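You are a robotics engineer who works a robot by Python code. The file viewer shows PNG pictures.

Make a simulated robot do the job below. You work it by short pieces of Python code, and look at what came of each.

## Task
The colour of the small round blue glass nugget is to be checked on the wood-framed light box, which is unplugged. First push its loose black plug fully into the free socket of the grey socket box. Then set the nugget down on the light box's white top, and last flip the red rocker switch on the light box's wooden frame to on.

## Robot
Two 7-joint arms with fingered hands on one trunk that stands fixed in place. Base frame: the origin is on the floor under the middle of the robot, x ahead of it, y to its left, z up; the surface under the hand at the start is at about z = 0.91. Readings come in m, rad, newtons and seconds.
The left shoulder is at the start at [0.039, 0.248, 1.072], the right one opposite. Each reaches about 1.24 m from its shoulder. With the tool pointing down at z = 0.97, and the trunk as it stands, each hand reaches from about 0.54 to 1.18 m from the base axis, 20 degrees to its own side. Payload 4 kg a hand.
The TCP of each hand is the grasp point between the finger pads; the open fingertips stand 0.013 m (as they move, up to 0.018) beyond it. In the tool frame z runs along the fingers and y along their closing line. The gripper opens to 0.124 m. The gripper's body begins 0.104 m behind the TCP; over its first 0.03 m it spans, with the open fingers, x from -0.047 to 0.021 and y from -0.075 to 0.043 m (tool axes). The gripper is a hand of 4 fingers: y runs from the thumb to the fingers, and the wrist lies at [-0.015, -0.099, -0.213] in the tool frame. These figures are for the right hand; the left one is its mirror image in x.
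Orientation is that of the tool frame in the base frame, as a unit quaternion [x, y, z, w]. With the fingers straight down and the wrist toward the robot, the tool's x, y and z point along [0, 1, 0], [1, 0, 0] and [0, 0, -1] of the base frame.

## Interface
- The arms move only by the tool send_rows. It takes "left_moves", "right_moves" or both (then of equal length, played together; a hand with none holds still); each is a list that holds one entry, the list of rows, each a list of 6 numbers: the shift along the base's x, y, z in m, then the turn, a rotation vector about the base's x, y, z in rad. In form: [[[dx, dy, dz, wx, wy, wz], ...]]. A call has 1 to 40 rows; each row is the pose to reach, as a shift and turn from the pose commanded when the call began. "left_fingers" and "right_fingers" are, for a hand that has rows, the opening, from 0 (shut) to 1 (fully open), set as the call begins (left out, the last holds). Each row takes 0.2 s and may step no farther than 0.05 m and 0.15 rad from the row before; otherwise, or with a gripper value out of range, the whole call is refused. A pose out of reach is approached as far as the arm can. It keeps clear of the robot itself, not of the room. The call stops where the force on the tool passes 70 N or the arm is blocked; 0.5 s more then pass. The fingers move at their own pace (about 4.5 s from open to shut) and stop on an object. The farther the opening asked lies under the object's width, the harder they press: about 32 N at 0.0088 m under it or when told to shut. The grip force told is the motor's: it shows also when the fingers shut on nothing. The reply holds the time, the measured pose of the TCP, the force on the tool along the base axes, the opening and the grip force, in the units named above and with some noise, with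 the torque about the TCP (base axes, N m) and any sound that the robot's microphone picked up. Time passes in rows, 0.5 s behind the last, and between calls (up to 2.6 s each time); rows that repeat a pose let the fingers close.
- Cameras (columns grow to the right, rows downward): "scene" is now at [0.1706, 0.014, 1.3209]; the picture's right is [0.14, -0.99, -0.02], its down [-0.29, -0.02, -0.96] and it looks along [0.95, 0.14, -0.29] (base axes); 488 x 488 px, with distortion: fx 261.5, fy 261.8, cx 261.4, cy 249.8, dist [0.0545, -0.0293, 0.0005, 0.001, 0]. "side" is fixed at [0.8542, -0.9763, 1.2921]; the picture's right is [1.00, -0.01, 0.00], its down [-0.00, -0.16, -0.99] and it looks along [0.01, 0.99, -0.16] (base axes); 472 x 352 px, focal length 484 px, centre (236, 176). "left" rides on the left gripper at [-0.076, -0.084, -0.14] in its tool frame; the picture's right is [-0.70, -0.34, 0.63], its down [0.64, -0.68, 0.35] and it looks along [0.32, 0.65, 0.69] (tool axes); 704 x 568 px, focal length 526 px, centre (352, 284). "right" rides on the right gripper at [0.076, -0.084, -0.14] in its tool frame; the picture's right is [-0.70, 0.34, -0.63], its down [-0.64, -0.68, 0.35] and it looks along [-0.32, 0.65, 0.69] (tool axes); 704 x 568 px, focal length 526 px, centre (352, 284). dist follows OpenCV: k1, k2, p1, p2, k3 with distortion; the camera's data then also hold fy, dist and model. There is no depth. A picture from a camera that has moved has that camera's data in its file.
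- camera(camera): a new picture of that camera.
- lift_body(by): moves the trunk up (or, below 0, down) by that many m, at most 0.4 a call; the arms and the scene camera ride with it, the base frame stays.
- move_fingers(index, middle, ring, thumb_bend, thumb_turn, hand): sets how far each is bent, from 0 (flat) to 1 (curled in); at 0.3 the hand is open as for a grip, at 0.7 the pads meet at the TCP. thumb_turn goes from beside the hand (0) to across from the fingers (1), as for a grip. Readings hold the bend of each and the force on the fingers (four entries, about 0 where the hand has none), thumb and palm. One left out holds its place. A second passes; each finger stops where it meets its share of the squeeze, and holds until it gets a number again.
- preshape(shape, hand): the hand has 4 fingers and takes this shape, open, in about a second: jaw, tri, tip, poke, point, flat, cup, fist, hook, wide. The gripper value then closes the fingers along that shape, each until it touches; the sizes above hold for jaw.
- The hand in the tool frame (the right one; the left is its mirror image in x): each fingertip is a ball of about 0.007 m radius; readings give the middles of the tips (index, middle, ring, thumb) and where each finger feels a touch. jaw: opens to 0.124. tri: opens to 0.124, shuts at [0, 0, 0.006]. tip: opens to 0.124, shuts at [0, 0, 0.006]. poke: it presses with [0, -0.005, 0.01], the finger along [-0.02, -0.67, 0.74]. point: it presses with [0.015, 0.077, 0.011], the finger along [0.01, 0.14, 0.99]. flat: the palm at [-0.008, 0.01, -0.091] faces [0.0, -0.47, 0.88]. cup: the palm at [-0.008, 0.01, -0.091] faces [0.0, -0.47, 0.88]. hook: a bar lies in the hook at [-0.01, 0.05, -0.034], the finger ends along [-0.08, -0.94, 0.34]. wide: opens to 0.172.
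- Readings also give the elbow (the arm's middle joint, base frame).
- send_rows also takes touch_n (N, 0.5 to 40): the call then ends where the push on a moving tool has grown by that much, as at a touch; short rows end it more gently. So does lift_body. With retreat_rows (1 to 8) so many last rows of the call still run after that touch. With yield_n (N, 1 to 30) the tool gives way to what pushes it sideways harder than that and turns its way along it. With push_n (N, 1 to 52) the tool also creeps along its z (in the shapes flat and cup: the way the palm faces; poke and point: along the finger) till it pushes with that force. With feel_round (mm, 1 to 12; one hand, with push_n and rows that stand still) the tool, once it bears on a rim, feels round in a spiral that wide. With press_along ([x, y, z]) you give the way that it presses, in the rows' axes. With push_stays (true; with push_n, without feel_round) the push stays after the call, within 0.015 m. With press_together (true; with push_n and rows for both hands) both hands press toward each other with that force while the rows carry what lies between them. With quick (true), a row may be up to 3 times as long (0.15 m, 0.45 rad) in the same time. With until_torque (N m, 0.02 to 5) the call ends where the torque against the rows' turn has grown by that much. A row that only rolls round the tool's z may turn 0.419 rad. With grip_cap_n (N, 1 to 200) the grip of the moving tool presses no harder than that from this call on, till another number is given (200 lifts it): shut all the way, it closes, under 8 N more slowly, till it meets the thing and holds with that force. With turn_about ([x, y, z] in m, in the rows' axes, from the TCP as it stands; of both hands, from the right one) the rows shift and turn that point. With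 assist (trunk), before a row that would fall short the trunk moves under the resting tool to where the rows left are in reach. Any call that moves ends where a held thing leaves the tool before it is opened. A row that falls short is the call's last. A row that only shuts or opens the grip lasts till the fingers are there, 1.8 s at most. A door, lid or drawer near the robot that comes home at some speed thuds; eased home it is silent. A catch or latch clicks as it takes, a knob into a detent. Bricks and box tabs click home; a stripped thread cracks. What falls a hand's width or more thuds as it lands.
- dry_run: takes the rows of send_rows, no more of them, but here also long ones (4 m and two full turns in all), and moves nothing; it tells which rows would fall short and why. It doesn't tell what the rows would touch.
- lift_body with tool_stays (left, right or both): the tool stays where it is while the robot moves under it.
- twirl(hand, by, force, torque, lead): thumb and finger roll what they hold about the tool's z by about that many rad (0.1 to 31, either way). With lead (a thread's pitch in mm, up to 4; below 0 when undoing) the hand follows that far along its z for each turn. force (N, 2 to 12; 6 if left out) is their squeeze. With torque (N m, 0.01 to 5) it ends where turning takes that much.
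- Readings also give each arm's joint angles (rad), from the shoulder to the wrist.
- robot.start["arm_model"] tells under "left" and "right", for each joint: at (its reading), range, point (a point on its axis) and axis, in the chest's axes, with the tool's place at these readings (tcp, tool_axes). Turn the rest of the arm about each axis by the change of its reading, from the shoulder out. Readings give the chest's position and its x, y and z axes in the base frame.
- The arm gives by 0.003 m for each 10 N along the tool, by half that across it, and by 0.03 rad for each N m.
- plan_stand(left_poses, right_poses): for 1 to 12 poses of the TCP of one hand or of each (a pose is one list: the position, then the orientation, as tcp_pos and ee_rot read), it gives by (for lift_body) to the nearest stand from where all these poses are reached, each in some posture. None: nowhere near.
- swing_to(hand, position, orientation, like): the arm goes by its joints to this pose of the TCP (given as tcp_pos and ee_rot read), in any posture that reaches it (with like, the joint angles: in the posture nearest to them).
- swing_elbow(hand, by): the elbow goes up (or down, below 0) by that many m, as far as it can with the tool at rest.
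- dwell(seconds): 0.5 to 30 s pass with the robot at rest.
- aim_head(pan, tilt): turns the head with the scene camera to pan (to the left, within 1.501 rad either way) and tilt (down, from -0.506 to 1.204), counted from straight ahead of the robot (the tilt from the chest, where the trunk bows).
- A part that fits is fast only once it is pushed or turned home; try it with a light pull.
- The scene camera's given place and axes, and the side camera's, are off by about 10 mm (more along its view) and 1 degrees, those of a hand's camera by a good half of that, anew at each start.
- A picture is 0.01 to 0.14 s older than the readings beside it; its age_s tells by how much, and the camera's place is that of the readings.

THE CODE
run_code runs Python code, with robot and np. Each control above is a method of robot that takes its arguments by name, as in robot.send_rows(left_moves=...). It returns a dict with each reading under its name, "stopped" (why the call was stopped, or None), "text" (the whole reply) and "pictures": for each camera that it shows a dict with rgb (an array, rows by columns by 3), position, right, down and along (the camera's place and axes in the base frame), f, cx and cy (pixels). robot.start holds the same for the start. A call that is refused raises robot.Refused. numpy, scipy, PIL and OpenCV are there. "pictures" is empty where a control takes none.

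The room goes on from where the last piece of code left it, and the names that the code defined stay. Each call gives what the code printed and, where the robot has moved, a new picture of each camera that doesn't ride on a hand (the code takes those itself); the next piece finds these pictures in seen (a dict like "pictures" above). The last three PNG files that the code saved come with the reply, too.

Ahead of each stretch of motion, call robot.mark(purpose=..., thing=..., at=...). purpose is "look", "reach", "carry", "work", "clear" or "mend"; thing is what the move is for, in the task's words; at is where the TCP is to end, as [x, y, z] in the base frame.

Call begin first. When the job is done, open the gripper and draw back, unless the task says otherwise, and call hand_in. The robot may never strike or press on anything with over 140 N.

Request:
begin()

```text
The code runs in /workdir/runs/start0.
time: 0.0
left_tcp_pos: [0.5911, 0.2264, 1.2725]
left_ee_rot: [0.707, 0.707, 0.0, -0.001]
left_wrist_force: [0.3, 0.2, -0.3]
left_moment: [0.0, -0.01, 0.03]
left_grip_width: 0.1238
left_gripper_force: 0.1
left_shape: jaw
left_bend: [0.3, 0.3, 0.3, 0.3, 0.98]
left_finger forces: [0.0, 0.0, 0.0, 0.1, 0.1, 0.0]
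left_fingertips: [[-0.008, 0.069, 0.0058], [0.0092, 0.0687, 0.0051], [0.0254, 0.0708, 0.0], [0.0004, -0.0694, 0.001]]
left_joint angles: [1.937, 0.796, -0.888, 1.979, 1.428, -2.016, 1.049]
left_elbow: [0.4067, 0.5992, 1.1773]
right_tcp_pos: [0.8156, -0.3907, 1.2524]
right_ee_rot: [0.708, 0.707, -0.001, -0.001]
right_wrist_force: [-0.2, 0.5, 0.3]
right_moment: [-0.02, -0.02, 0.03]
right_grip_width: 0.1238
right_gripper_force: 0.2
right_shape: jaw
right_bend: [0.3, 0.3, 0.3, 0.3, 0.98]
right_finger forces: [0.0, 0.0, 0.1, 0.0, 0.0, 0.1]
right_fingertips: [[0.0072, 0.0687, 0.0049], [-0.0084, 0.0686, 0.0049], [-0.0264, 0.0706, 0.0002], [0.0006, -0.0696, 0.0015]]
right_joint angles: [1.857, 0.81, -0.939, 1.459, -1.944, 1.766, -2.639]
right_elbow: [0.4142, -0.6017, 1.1463]
trunk travel left (down, up): [-0.234, 0.244]
chest position: [0.0069, -0.0003, 1.0746]
chest axes: [[0.989, 0.0001, -0.1478], [0.0, 1.0, 0.0005], [0.1478, -0.0005, 0.989]]
head pan, tilt: [0.138, 0.15]
at 0 s; pictures: scene, side
```

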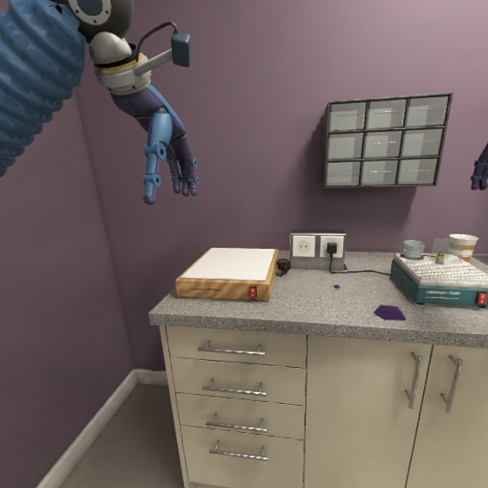

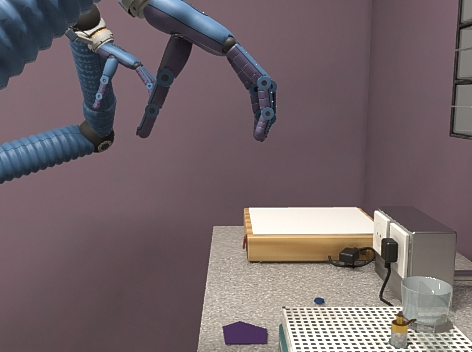

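```python
from PIL import Image
import cv2, json
print(robot.start.keys())
print(robot.start['arm_model'])
P={}
for c in ['scene','side','left','right']:
    r=robot.camera(camera=c)
    P[c]=r['pictures'][c]
    print(c,{k:v for k,v in P[c].items() if k!='rgb'})
def crop(p,x0,y0,x1,y1,s,name):
    im=Image.fromarray(p['rgb'][y0:y1,x0:x1]).resize(((x1-x0)*s,(y1-y0)*s),Image.BICUBIC)
    im.save(name)
crop(P['scene'],160,210,420,340,5,'a.png')
crop(P['side'],220,180,472,352,5,'b.png')
Image.fromarray(np.hstack([P['left']['rgb'],P['right']['rgb']])).save('c.png')
```

```text
dict_keys(['stopped', 'text', 'time', 'left_tcp_pos', 'left_ee_rot', 'left_wrist_force', 'left_moment', 'left_grip_width', 'left_gripper_force', 'left_shape', 'left_bend', 'left_finger forces', 'left_fingertips', 'left_joint angles', 'left_elbow', 'right_tcp_pos', 'right_ee_rot', 'right_wrist_force', 'right_moment', 'right_grip_width', 'right_gripper_force', 'right_shape', 'right_bend', 'right_finger forces', 'right_fingertips', 'right_joint angles', 'right_elbow', 'trunk travel left (down, up)', 'chest position', 'chest axes', 'head pan, tilt', 'pictures', 'arm_model'])
{'left': {'at': [1.93679, 0.79604, -0.88907, 1.97885, 1.42698, -2.01603, 1.04894], 'range': [[-1.15192, 2.96706], [-0.40143, 2.56563], [-2.56563, 2.56563], [0.03491, 2.51327], [-2.86234, 2.86234], [-2.00713, 2.00713], [-3.00197, 3.00197]], 'point': [[0.0338, 0.1633, 0.0013], [0.0338, 0.2486, 0.0012], [0.1355, 0.3601, 0.0408], [0.3833, 0.6004, 0.162], [0.4103, 0.4964, 0.2777], [0.4122, 0.2412, 0.4811], [0.4516, 0.2412, 0.4428]], 'axis': [[-0.0001, -1.0, 0.0005], [-0.3631, 0.0005, 0.9318], [-0.6519, -0.7146, -0.2536], [0.7014, -0.4412, -0.5598], [-0.0057, 0.7819, -0.6234], [-0.6048, -0.4992, -0.6205], [-0.7163, 0.0003, 0.6978]], 'slides':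 [False, False, False, False, False, False, False], 'tcp': [0.5425, 0.2261, 0.2855], 'tool_axes': [[-0.0004, 1.0, -0.0009], [0.9884, 0.0005, 0.1521], [0.1521, -0.0008, -0.9884]]}, 'right': {'at': [1.85686, 0.80948, -0.93969, 1.45875, -1.94499, 1.76575, -2.63929], 'range': [[-1.15192, 2.96706], [-0.40143, 2.56563], [-2.56563, 2.56563], [0.03491, 2.51327], [-2.86234, 2.86234], [-2.00713, 2.00713], [-3.00197, 3.00197]], 'point': [[0.0338, -0.1622, 0.0014], [0.0338, -0.2475, 0.0015], [0.1369, -0.3604, 0.0325], [0.3916, -0.6035, 0.1316], [0.4849, -0.5595, 0.2511], [0.6356, -0.4051, 0.4961], [0.675, -0.4052, 0.4577]], 'axis': [[-0.0001, -1.0, 0.0005], [0.2875, -0.0005, -0.9578], [0.6607, -0.7238, 0.1987], [-0.6413, -0.4067, 0.6506], [0.4616, 0.4729, 0.7506], [-0.3361, 0.8762, -0.3453], [0.7161, -0.0005, -0.698]], 'slides': [False, False, False, False, False, False, False], 'tcp': [0.7659, -0.3903, 0.3004], 'tool_axes': [[0.0, 1.0, -0.0006], [0.9884, 0.0001, 0.1518], [0.1518, -0.0006, -0.9884]]}}
scene {'position': array([0.1706, 0.014 , 1.3209]), 'right': array([ 0.1352, -0.9906, -0.0207]), 'down': array([-0.2932, -0.02  , -0.9558]), 'along': array([ 0.9464,  0.1353, -0.2932]), 'f': 261.5, 'cx': 261.4, 'cy': 249.8, 'fy': 261.8, 'dist': array([ 0.0545, -0.0293,  0.0005,  0.001 ,  0.    ]), 'model': 'radial', 'age_s': 0.042}
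side {'position': array([ 0.8542, -0.9763,  1.2921]), 'right': array([ 1.    , -0.0058,  0.    ]), 'down': array([-9.000e-04, -1.594e-01, -9.872e-01]), 'along': array([ 0.0057,  0.9872, -0.1594]), 'f': 483.6, 'cx': 236.0, 'cy': 176.0, 'age_s': 0.057}
left {'position': array([0.5069, 0.1473, 1.4129]), 'right': array([-0.3371, -0.6959, -0.6341]), 'down': array([-0.6824,  0.6447, -0.3446]), 'along': array([ 0.6486,  0.3166, -0.6922]), 'f': 526.4, 'cx': 352.0, 'cy': 284.0, 'age_s': 0.037}
right {'position': array([ 0.7307, -0.3157,  1.3917]), 'right': array([ 0.3374, -0.6961,  0.6337]), 'down': array([-0.6812, -0.6451, -0.3461]), 'along': array([ 0.6497, -0.315 , -0.6918]), 'f': 526.4, 'cx': 352.0, 'cy': 284.0, 'age_s': 0.021}
at 0 s; pictures: a.png, b.png, c.png
```

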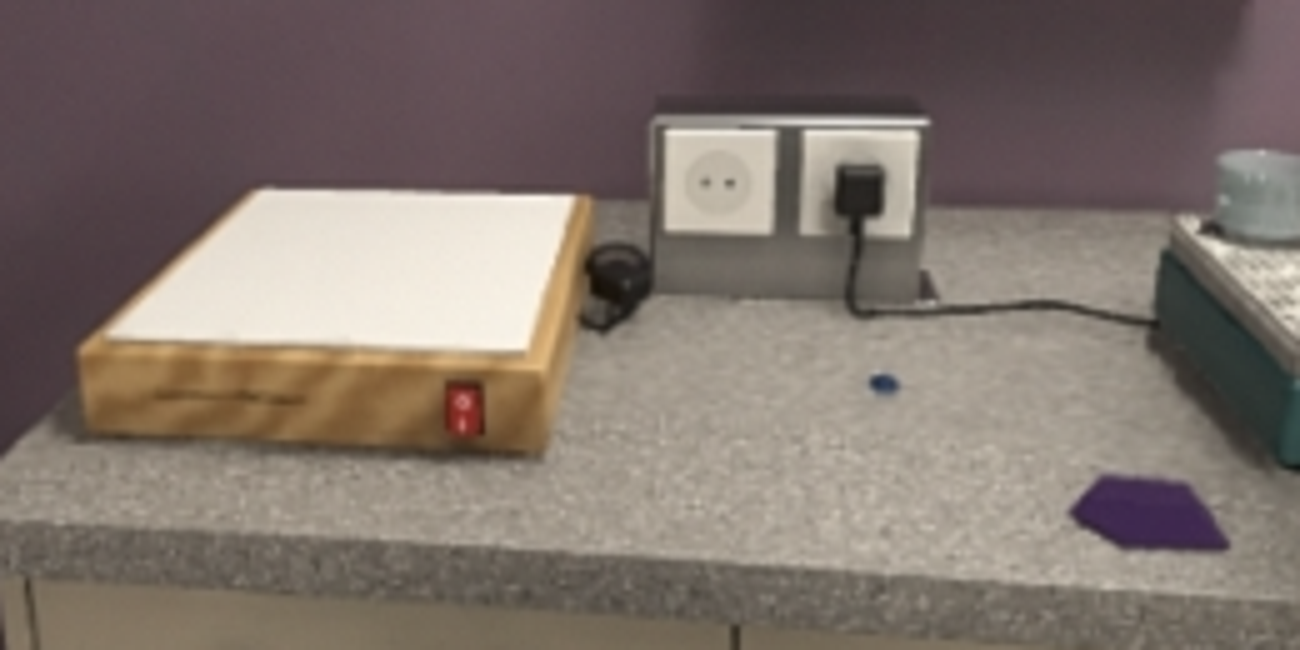

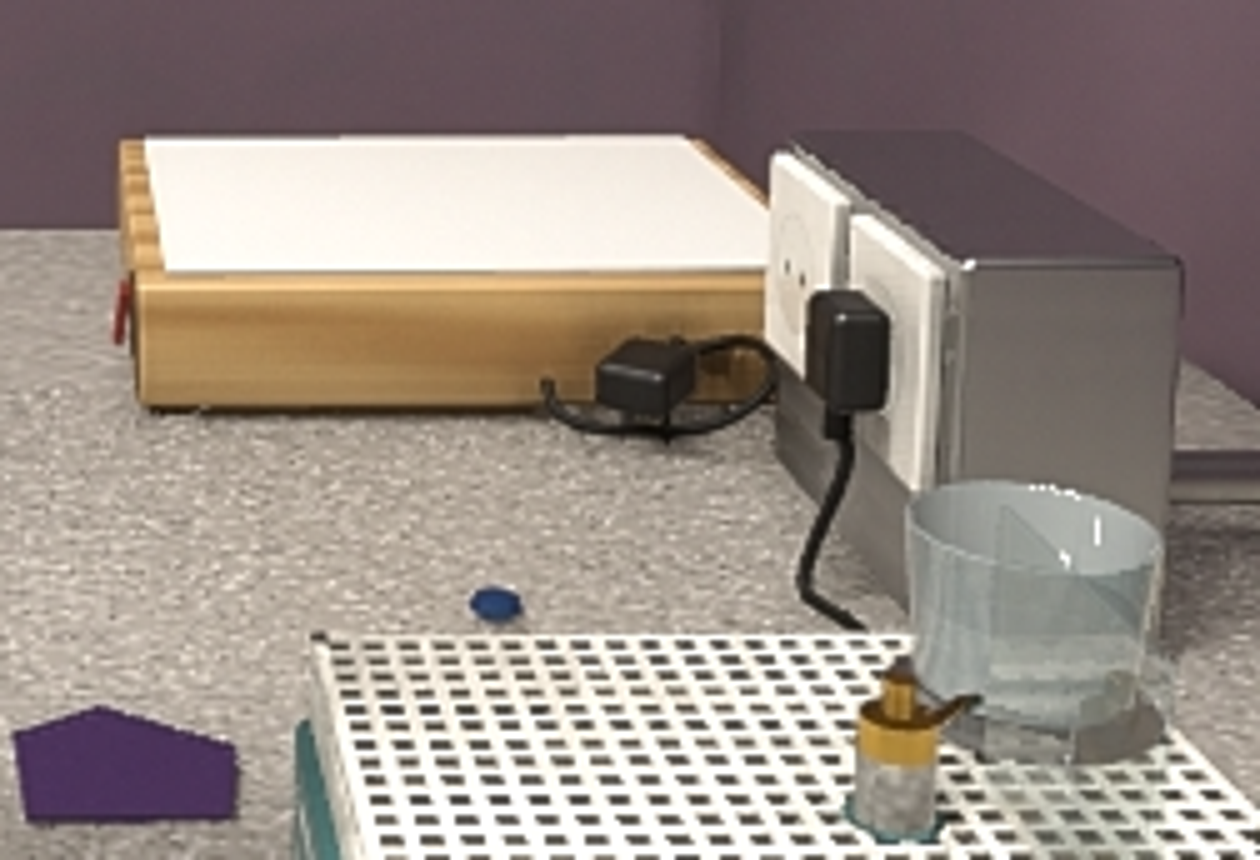

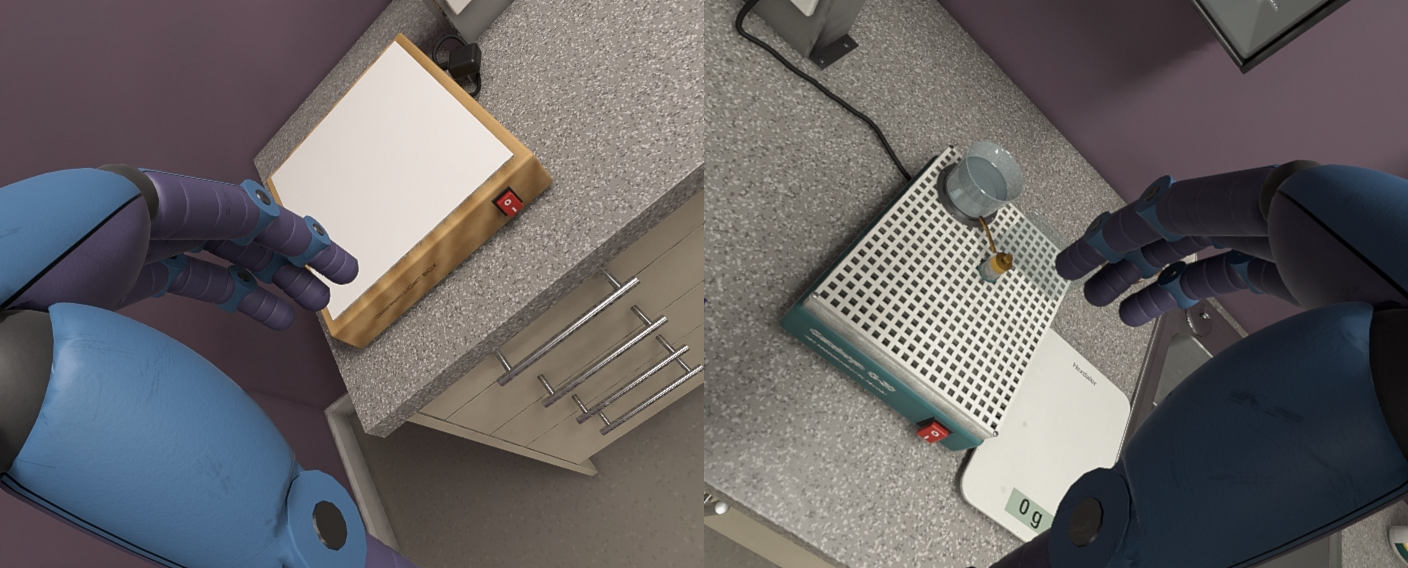

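```python
from scipy.spatial.transform import Rotation as Rot
np.set_printoptions(precision=4,suppress=True)
def ray(p,u,v):
    if 'dist' in p:
        K=np.array([[p['f'],0,p['cx']],[0,p['fy'],p['cy']],[0,0,1]])
        x,y=cv2.undistortPoints(np.array([[[u,v]]],float),K,np.array(p['dist']))[0,0]
    else:
        x=(u-p['cx'])/p['f'];y=(v-p['cy'])/p['f']
    d=np.array(p['along'])+x*np.array(p['right'])+y*np.array(p['down'])
    return np.array(p['position']),d/np.linalg.norm(d)
def onz(p,u,v,z):
    o,d=ray(p,u,v);return o+d*(z-o[2])/d[2]
def onx(p,u,v,x):
    o,d=ray(p,u,v);return o+d*(x-o[0])/d[0]
def tri(*obs):
    A=np.zeros((3,3));b=np.zeros(3);rs=[]
    for p,u,v in obs:
        o,d=ray(p,u,v);M=np.eye(3)-np.outer(d,d);A+=M;b+=M@o;rs.append((o,M))
    X=np.linalg.solve(A,b)
    return X,[round(float(np.linalg.norm(M@(X-o))),4) for o,M in rs]
def proj(p,X):
    X=np.atleast_2d(X)-np.array(p['position'])
    c=np.stack([X@p['right'],X@p['down'],X@p['along']],1)
    if 'dist' in p:
        K=np.array([[p['f'],0,p['cx']],[0,p['fy'],p['cy']],[0,0,1]])
        return cv2.projectPoints(c,np.zeros(3),np.zeros(3),K,np.array(p['dist']))[0][:,0]
    return np.stack([p['cx']+p['f']*c[:,0]/c[:,2],p['cy']+p['f']*c[:,1]/c[:,2]],1)
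def avgpic(c,n=8):
    ims=[]
    for i in range(n):
        p=robot.camera(camera=c)['pictures'][c];ims.append(p['rgb'].astype(float))
    p=dict(p);p['rgb']=np.mean(ims,0).round().astype(np.uint8);return p
def crop(p,x0,y0,x1,y1,s,name=None,g=1.0):
    a=p['rgb'][y0:y1,x0:x1]
    a=(255*(a/255.)**g).astype(np.uint8)
    im=Image.fromarray(a).resize((a.shape[1]*s,a.shape[0]*s),Image.LANCZOS)
    if name: im.save(name)
    return im
for c in ['scene','side','left','right']: P[c]=avgpic(c,6)
crop(P['scene'],265,245,305,285,22,'a.png',0.55)
crop(P['side'],320,235,385,280,18,'b.png',0.55)
crop(P['left'],415,15,505,105,11,'c.png',0.55)
```

```text
at 0 s; pictures: a.png, b.png, c.png
```

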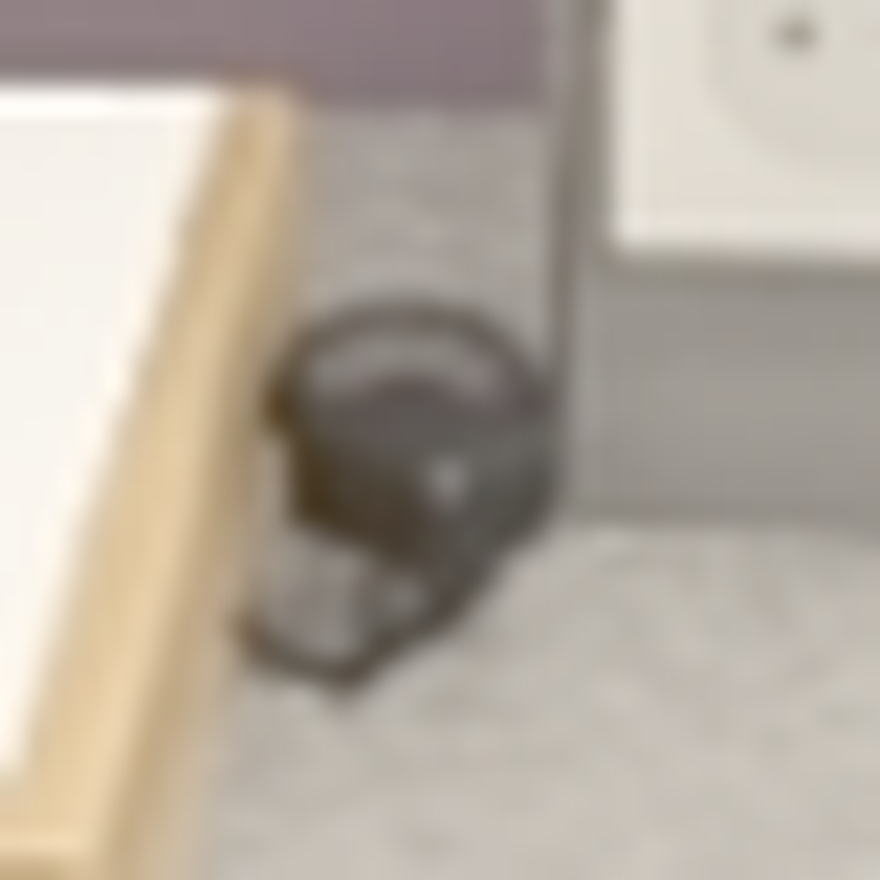

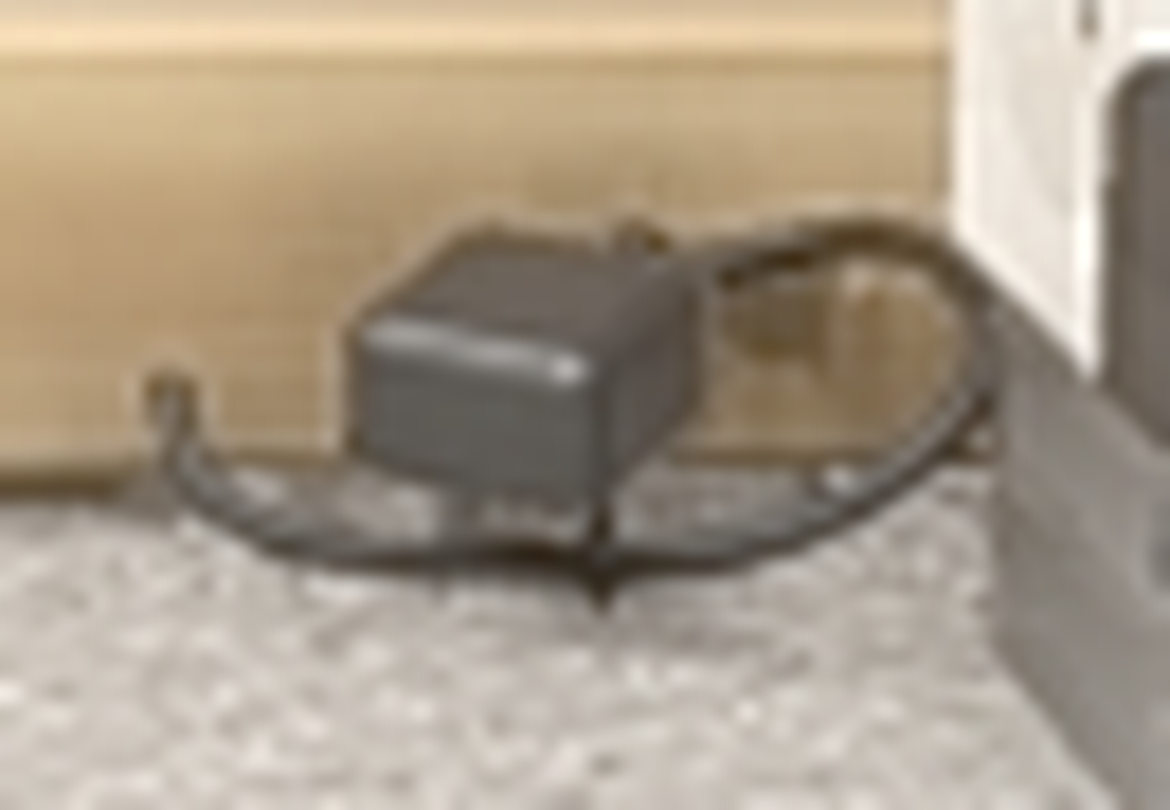

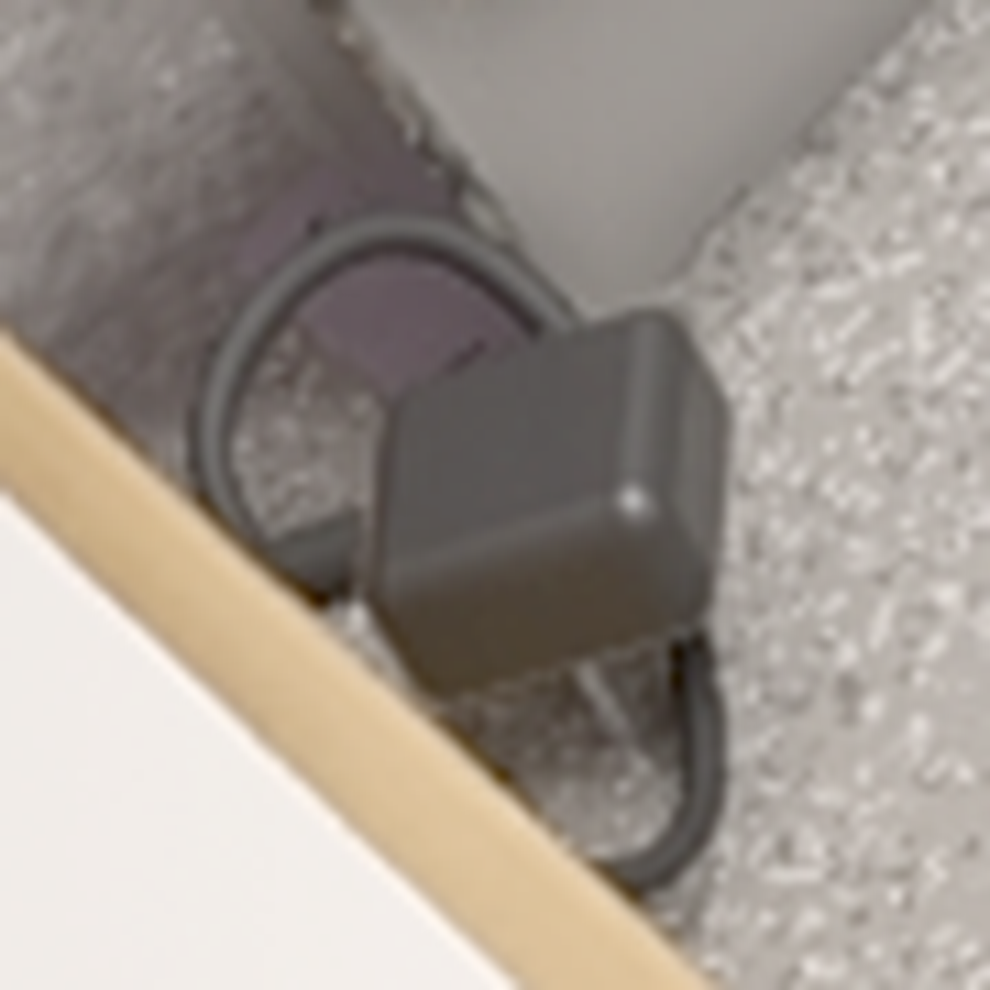

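```python
S,D,L,Rr=P['scene'],P['side'],P['left'],P['right']
sa=lambda X,Y:(S,160+X/5,210+Y/5)
da=lambda X,Y:(D,220+X/5,180+Y/5)
print('white FR',tri(sa(527,352),da(167,270),(L,513,154)))
print('white FL',tri(sa(105,338),da(146,139),(L,333,320)))
print('white BL',tri(sa(258,189),da(686,136),(L,271,178)))
print('white BR',tri(sa(578,196),(L,396,41)))
print('box bottom FR',tri(sa(545,455),da(143,407),(L,552,183)))
print('nugget',tri(sa(883,383),da(496,604)))
print('holeL',tri(sa(706,182),da(787,265)))
print('holeR',tri(sa(730,183),da(803,281)))
print('switch',tri(sa(464,408),da(122,312),(L,509,204)))
print('sockbox top FR',tri(sa(930,120),da(968,264)))
print('sockbox top FL',tri(sa(652,120),da(790,138)))
sb=lambda X,Y:(S,265+X/22,245+Y/22)
db=lambda X,Y:(D,320+X/18,235+Y/18)
lb=lambda X,Y:(L,415+X/11,15+Y/11)
print('plug near top corner',tri(sb(447,478),db(372,330),lb(632,497)))
print('plug right top corner',tri(db(570,368),lb(645,318)))
print('plug left top corner',tri(db(480,235),lb(372,585)))
print('plug far top corner',tri(db(690,275),lb(400,400)))
print('pin tip',tri(db(450,560),lb(655,775)))
print('cord at box',tri(db(168,385),sb(245,635)))
crop(P['scene'],280,225,355,280,14,'a.png',0.8)
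crop(P['side'],365,200,425,290,11,'b.png',0.8)
crop(P['left'],470,140,570,240,10,'c.png',0.8)
```

```text
white FR (array([0.8999, 0.1123, 0.9848]), [0.0123, 0.0051, 0.0099])
white FL (array([0.898 , 0.3834, 0.9854]), [0.0121, 0.0059, 0.0104])
white BL (array([1.2094, 0.3849, 0.9868]), [0.0166, 0.0062, 0.0136])
white BR (array([1.1499, 0.1092, 1.0159]), [0.0124, 0.0124])
box bottom FR (array([0.888 , 0.101 , 0.9218]), [0.0124, 0.0046, 0.011])
nugget (array([ 1.0171, -0.1236,  0.9254]), [0.0072, 0.0072])
holeL (array([ 1.1563, -0.0029,  1.0234]), [0.009, 0.009])
holeR (array([ 1.1575, -0.0214,  1.0222]), [0.0093, 0.0093])
switch (array([0.8796, 0.1487, 0.9543]), [0.0132, 0.0058, 0.0106])
sockbox top FR (array([ 1.1678, -0.1682,  1.0713]), [0.0095, 0.0095])
sockbox top FL (array([1.1679, 0.0399, 1.0686]), [0.0099, 0.0099])
plug near top corner (array([1.0935, 0.0619, 0.9551]), [0.0152, 0.0056, 0.0119])
plug right top corner (array([1.1152, 0.0524, 0.9456]), [0.0022, 0.0022])
plug left top corner (array([1.1136, 0.0947, 0.9488]), [0.0026, 0.0026])
plug far top corner (array([1.1358, 0.0771, 0.9488]), [0.003, 0.003])
pin tip (array([1.1065, 0.0842, 0.9065]), [0.0061, 0.0061])
cord at box (array([1.0767, 0.0885, 0.94  ]), [0.007, 0.007])
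at 0 s; pictures: a.png, b.png, c.png
```

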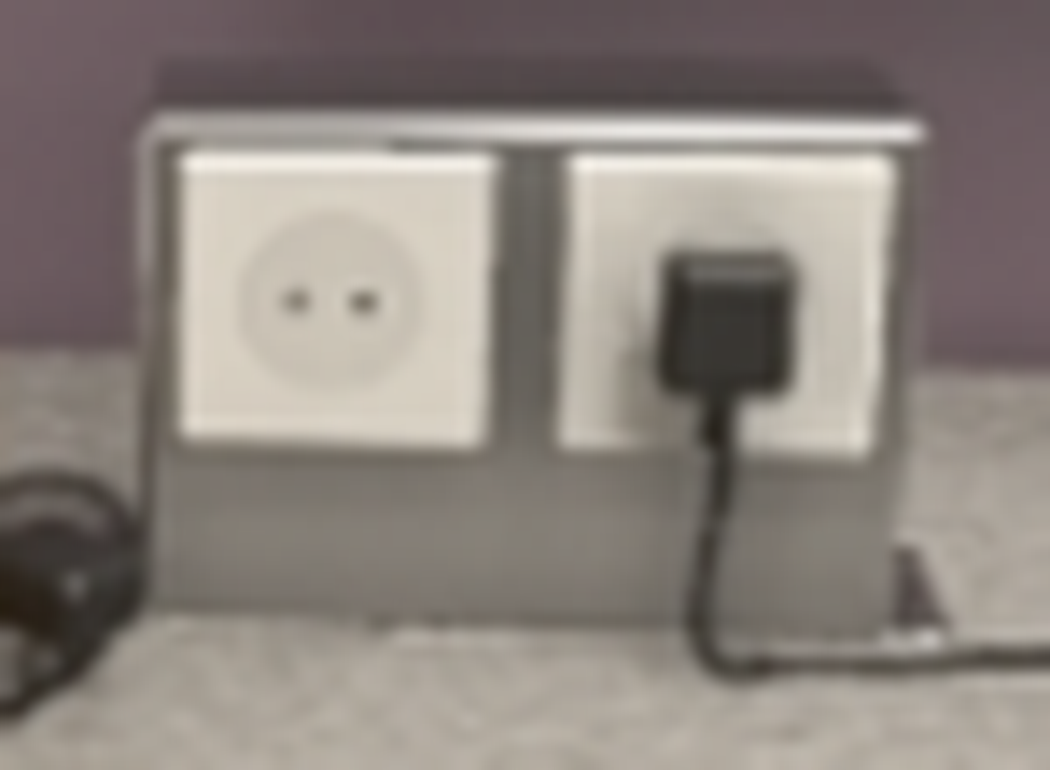

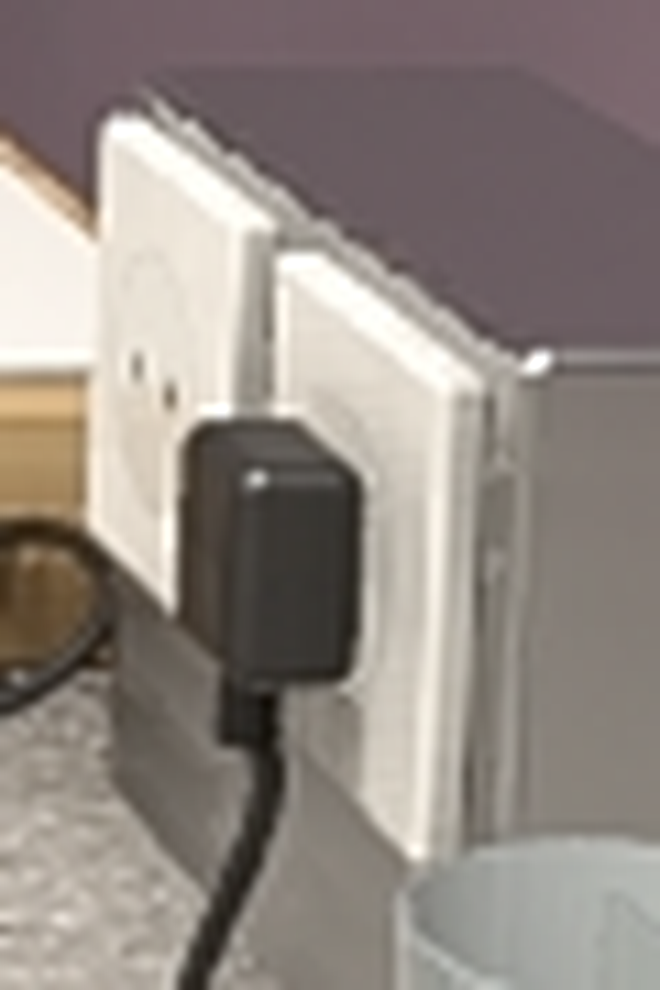

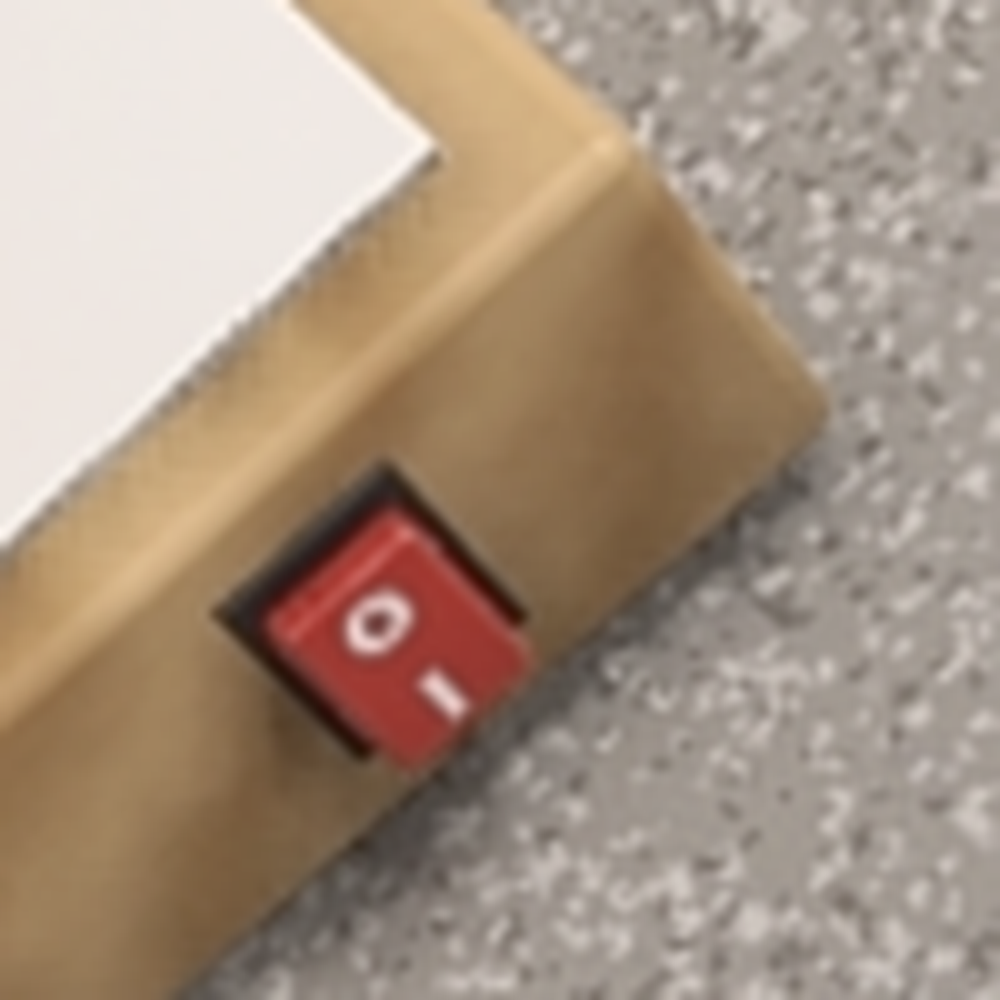

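```python
crop(P['side'],60,0,300,160,6,'a.png',0.7)
crop(P['scene'],60,0,230,215,5,'b.png',0.7)
crop(P['left'],0,100,450,568,2,'c.png',0.7)
st=robot.start
for h in ['left','right']:
    R=Rot.from_quat(st[h+'_ee_rot']).as_matrix();t=np.array(st[h+'_tcp_pos'])
    tips=np.array(st[h+'_fingertips'])@R.T+t
    print(h,'side',(proj(D,tips)-[60,0])*6)
    print(h,'scene',(proj(S,tips)-[60,0])*5)
    print(h,'own',(proj(P[h],tips)-[0,100])*2)
```

```text
left side [[562.6453 650.8881]
 [568.6172 648.2204]
 [579.5203 635.0701]
 [227.5966 638.1463]]
left scene [[ 656.7409 1000.7319]
 [ 613.5548  998.9766]
 [ 574.4446  985.0258]
 [ 436.928  1037.7951]]
left own [[ 664.6018  328.9521]
 [ 608.4743  380.7779]
 [ 540.2577  413.6205]
 [ 936.5572 1081.4882]]
right side [[1186.5673  809.723 ]
 [1189.8934  815.6528]
 [1205.2003  798.5108]
 [ 502.1745  793.5856]]
right scene [[2031.6267  976.5068]
 [2068.2495  976.1143]
 [2110.1089  965.2214]
 [2269.6931 1002.2273]]
right own [[ 740.1164  316.3087]
 [ 789.7596  364.7012]
 [ 862.5444  404.3448]
 [ 444.3101 1062.6066]]
at 0 s; pictures: a.png, b.png, c.png
```

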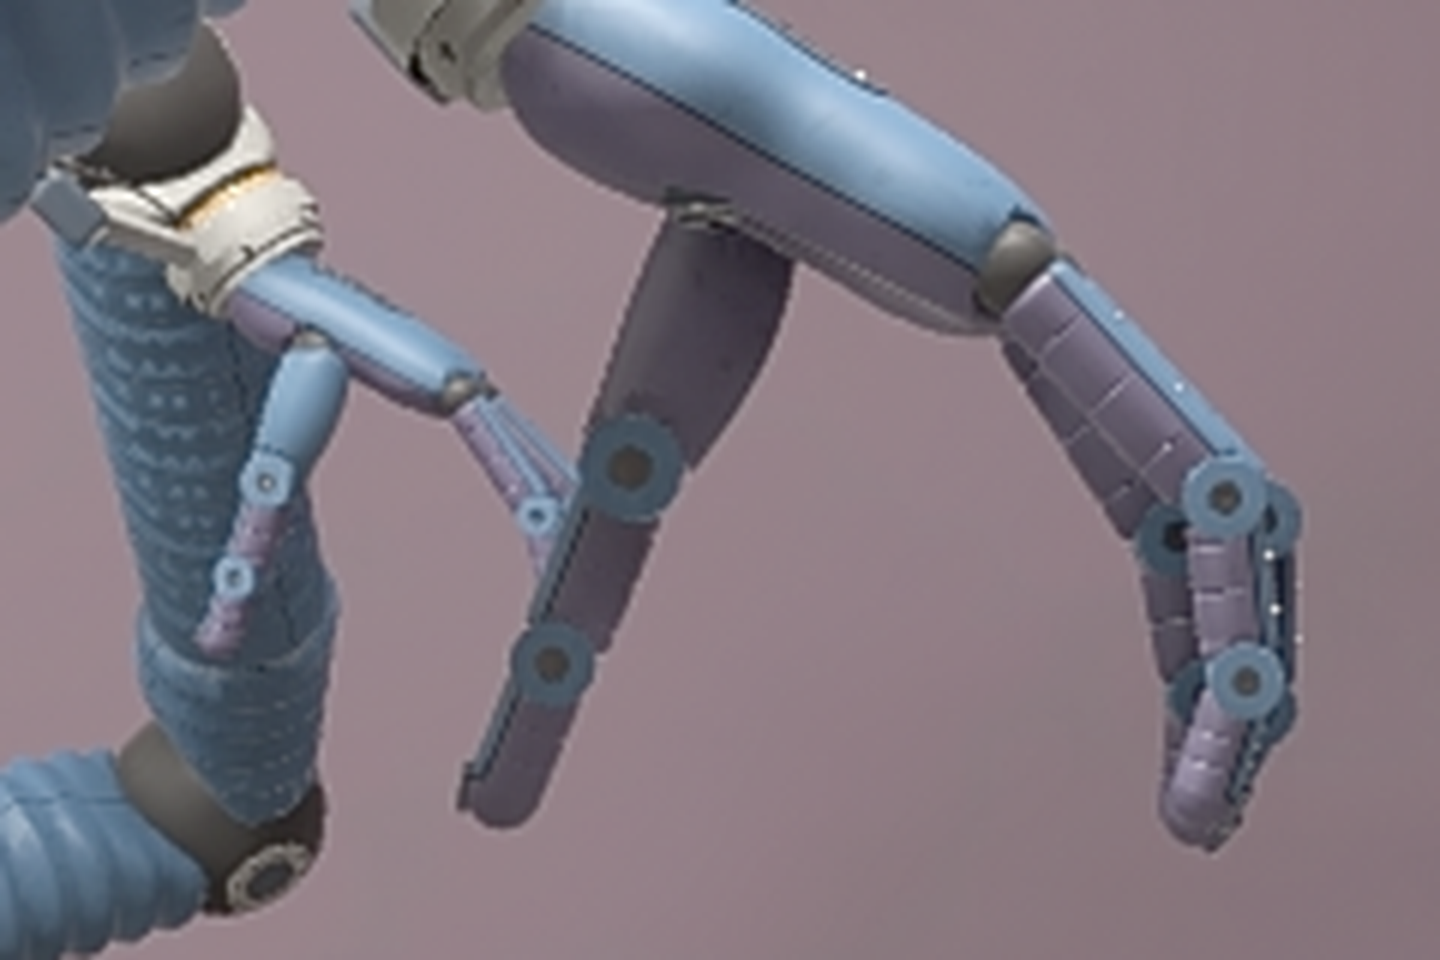

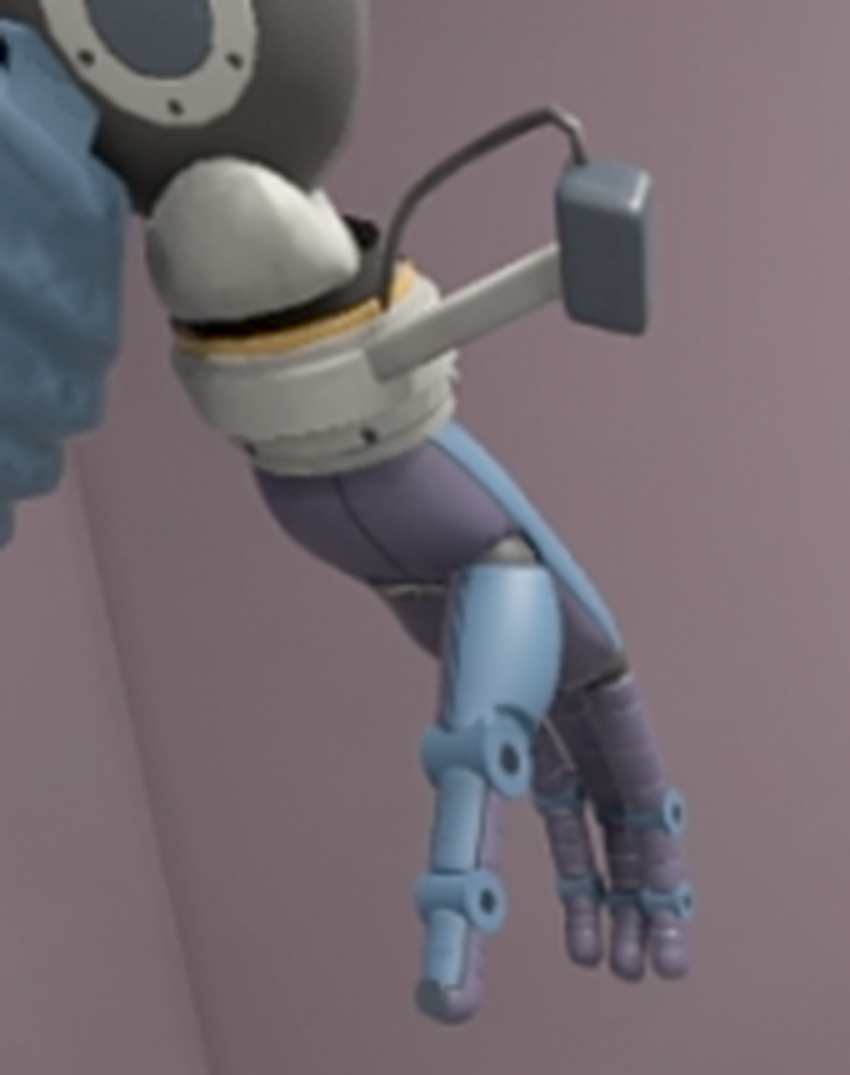

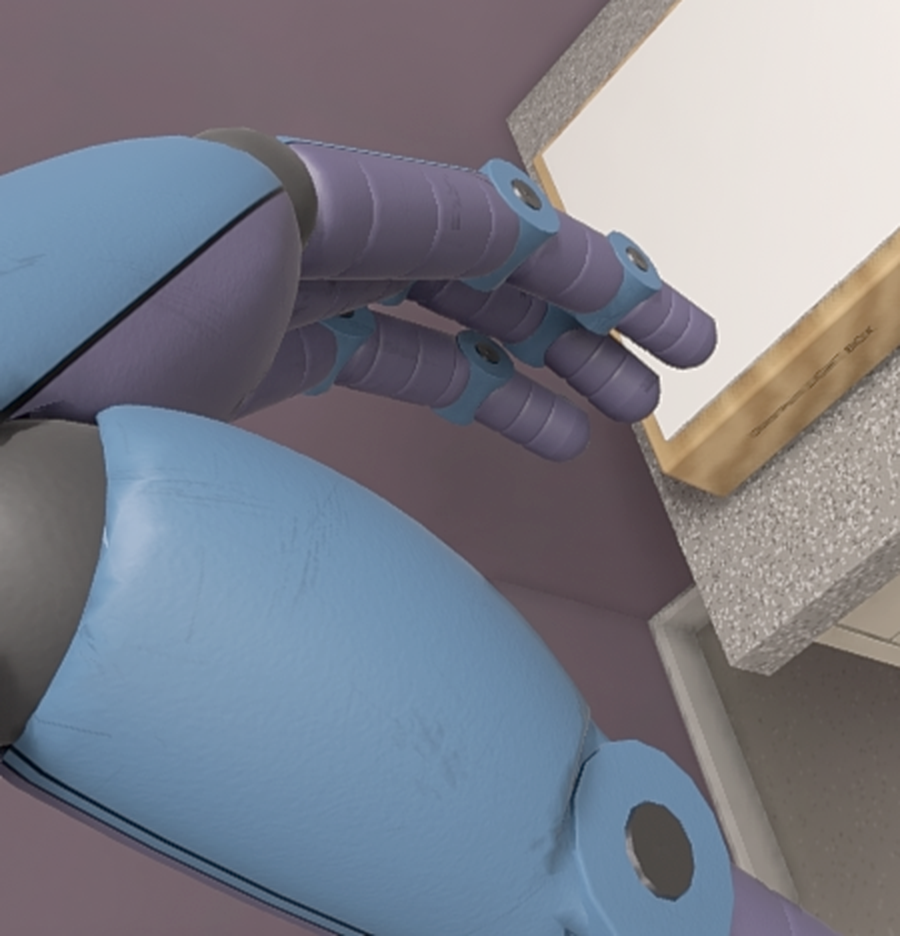

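```python
crop(P['left'],370,0,570,200,6,'a.png',0.8)
crop(P['right'],0,0,200,130,6,'b.png',0.7)
crop(P['scene'],170,235,300,310,11,'c.png',0.9)
```

```text
at 0 s; pictures: a.png, b.png, c.png
```

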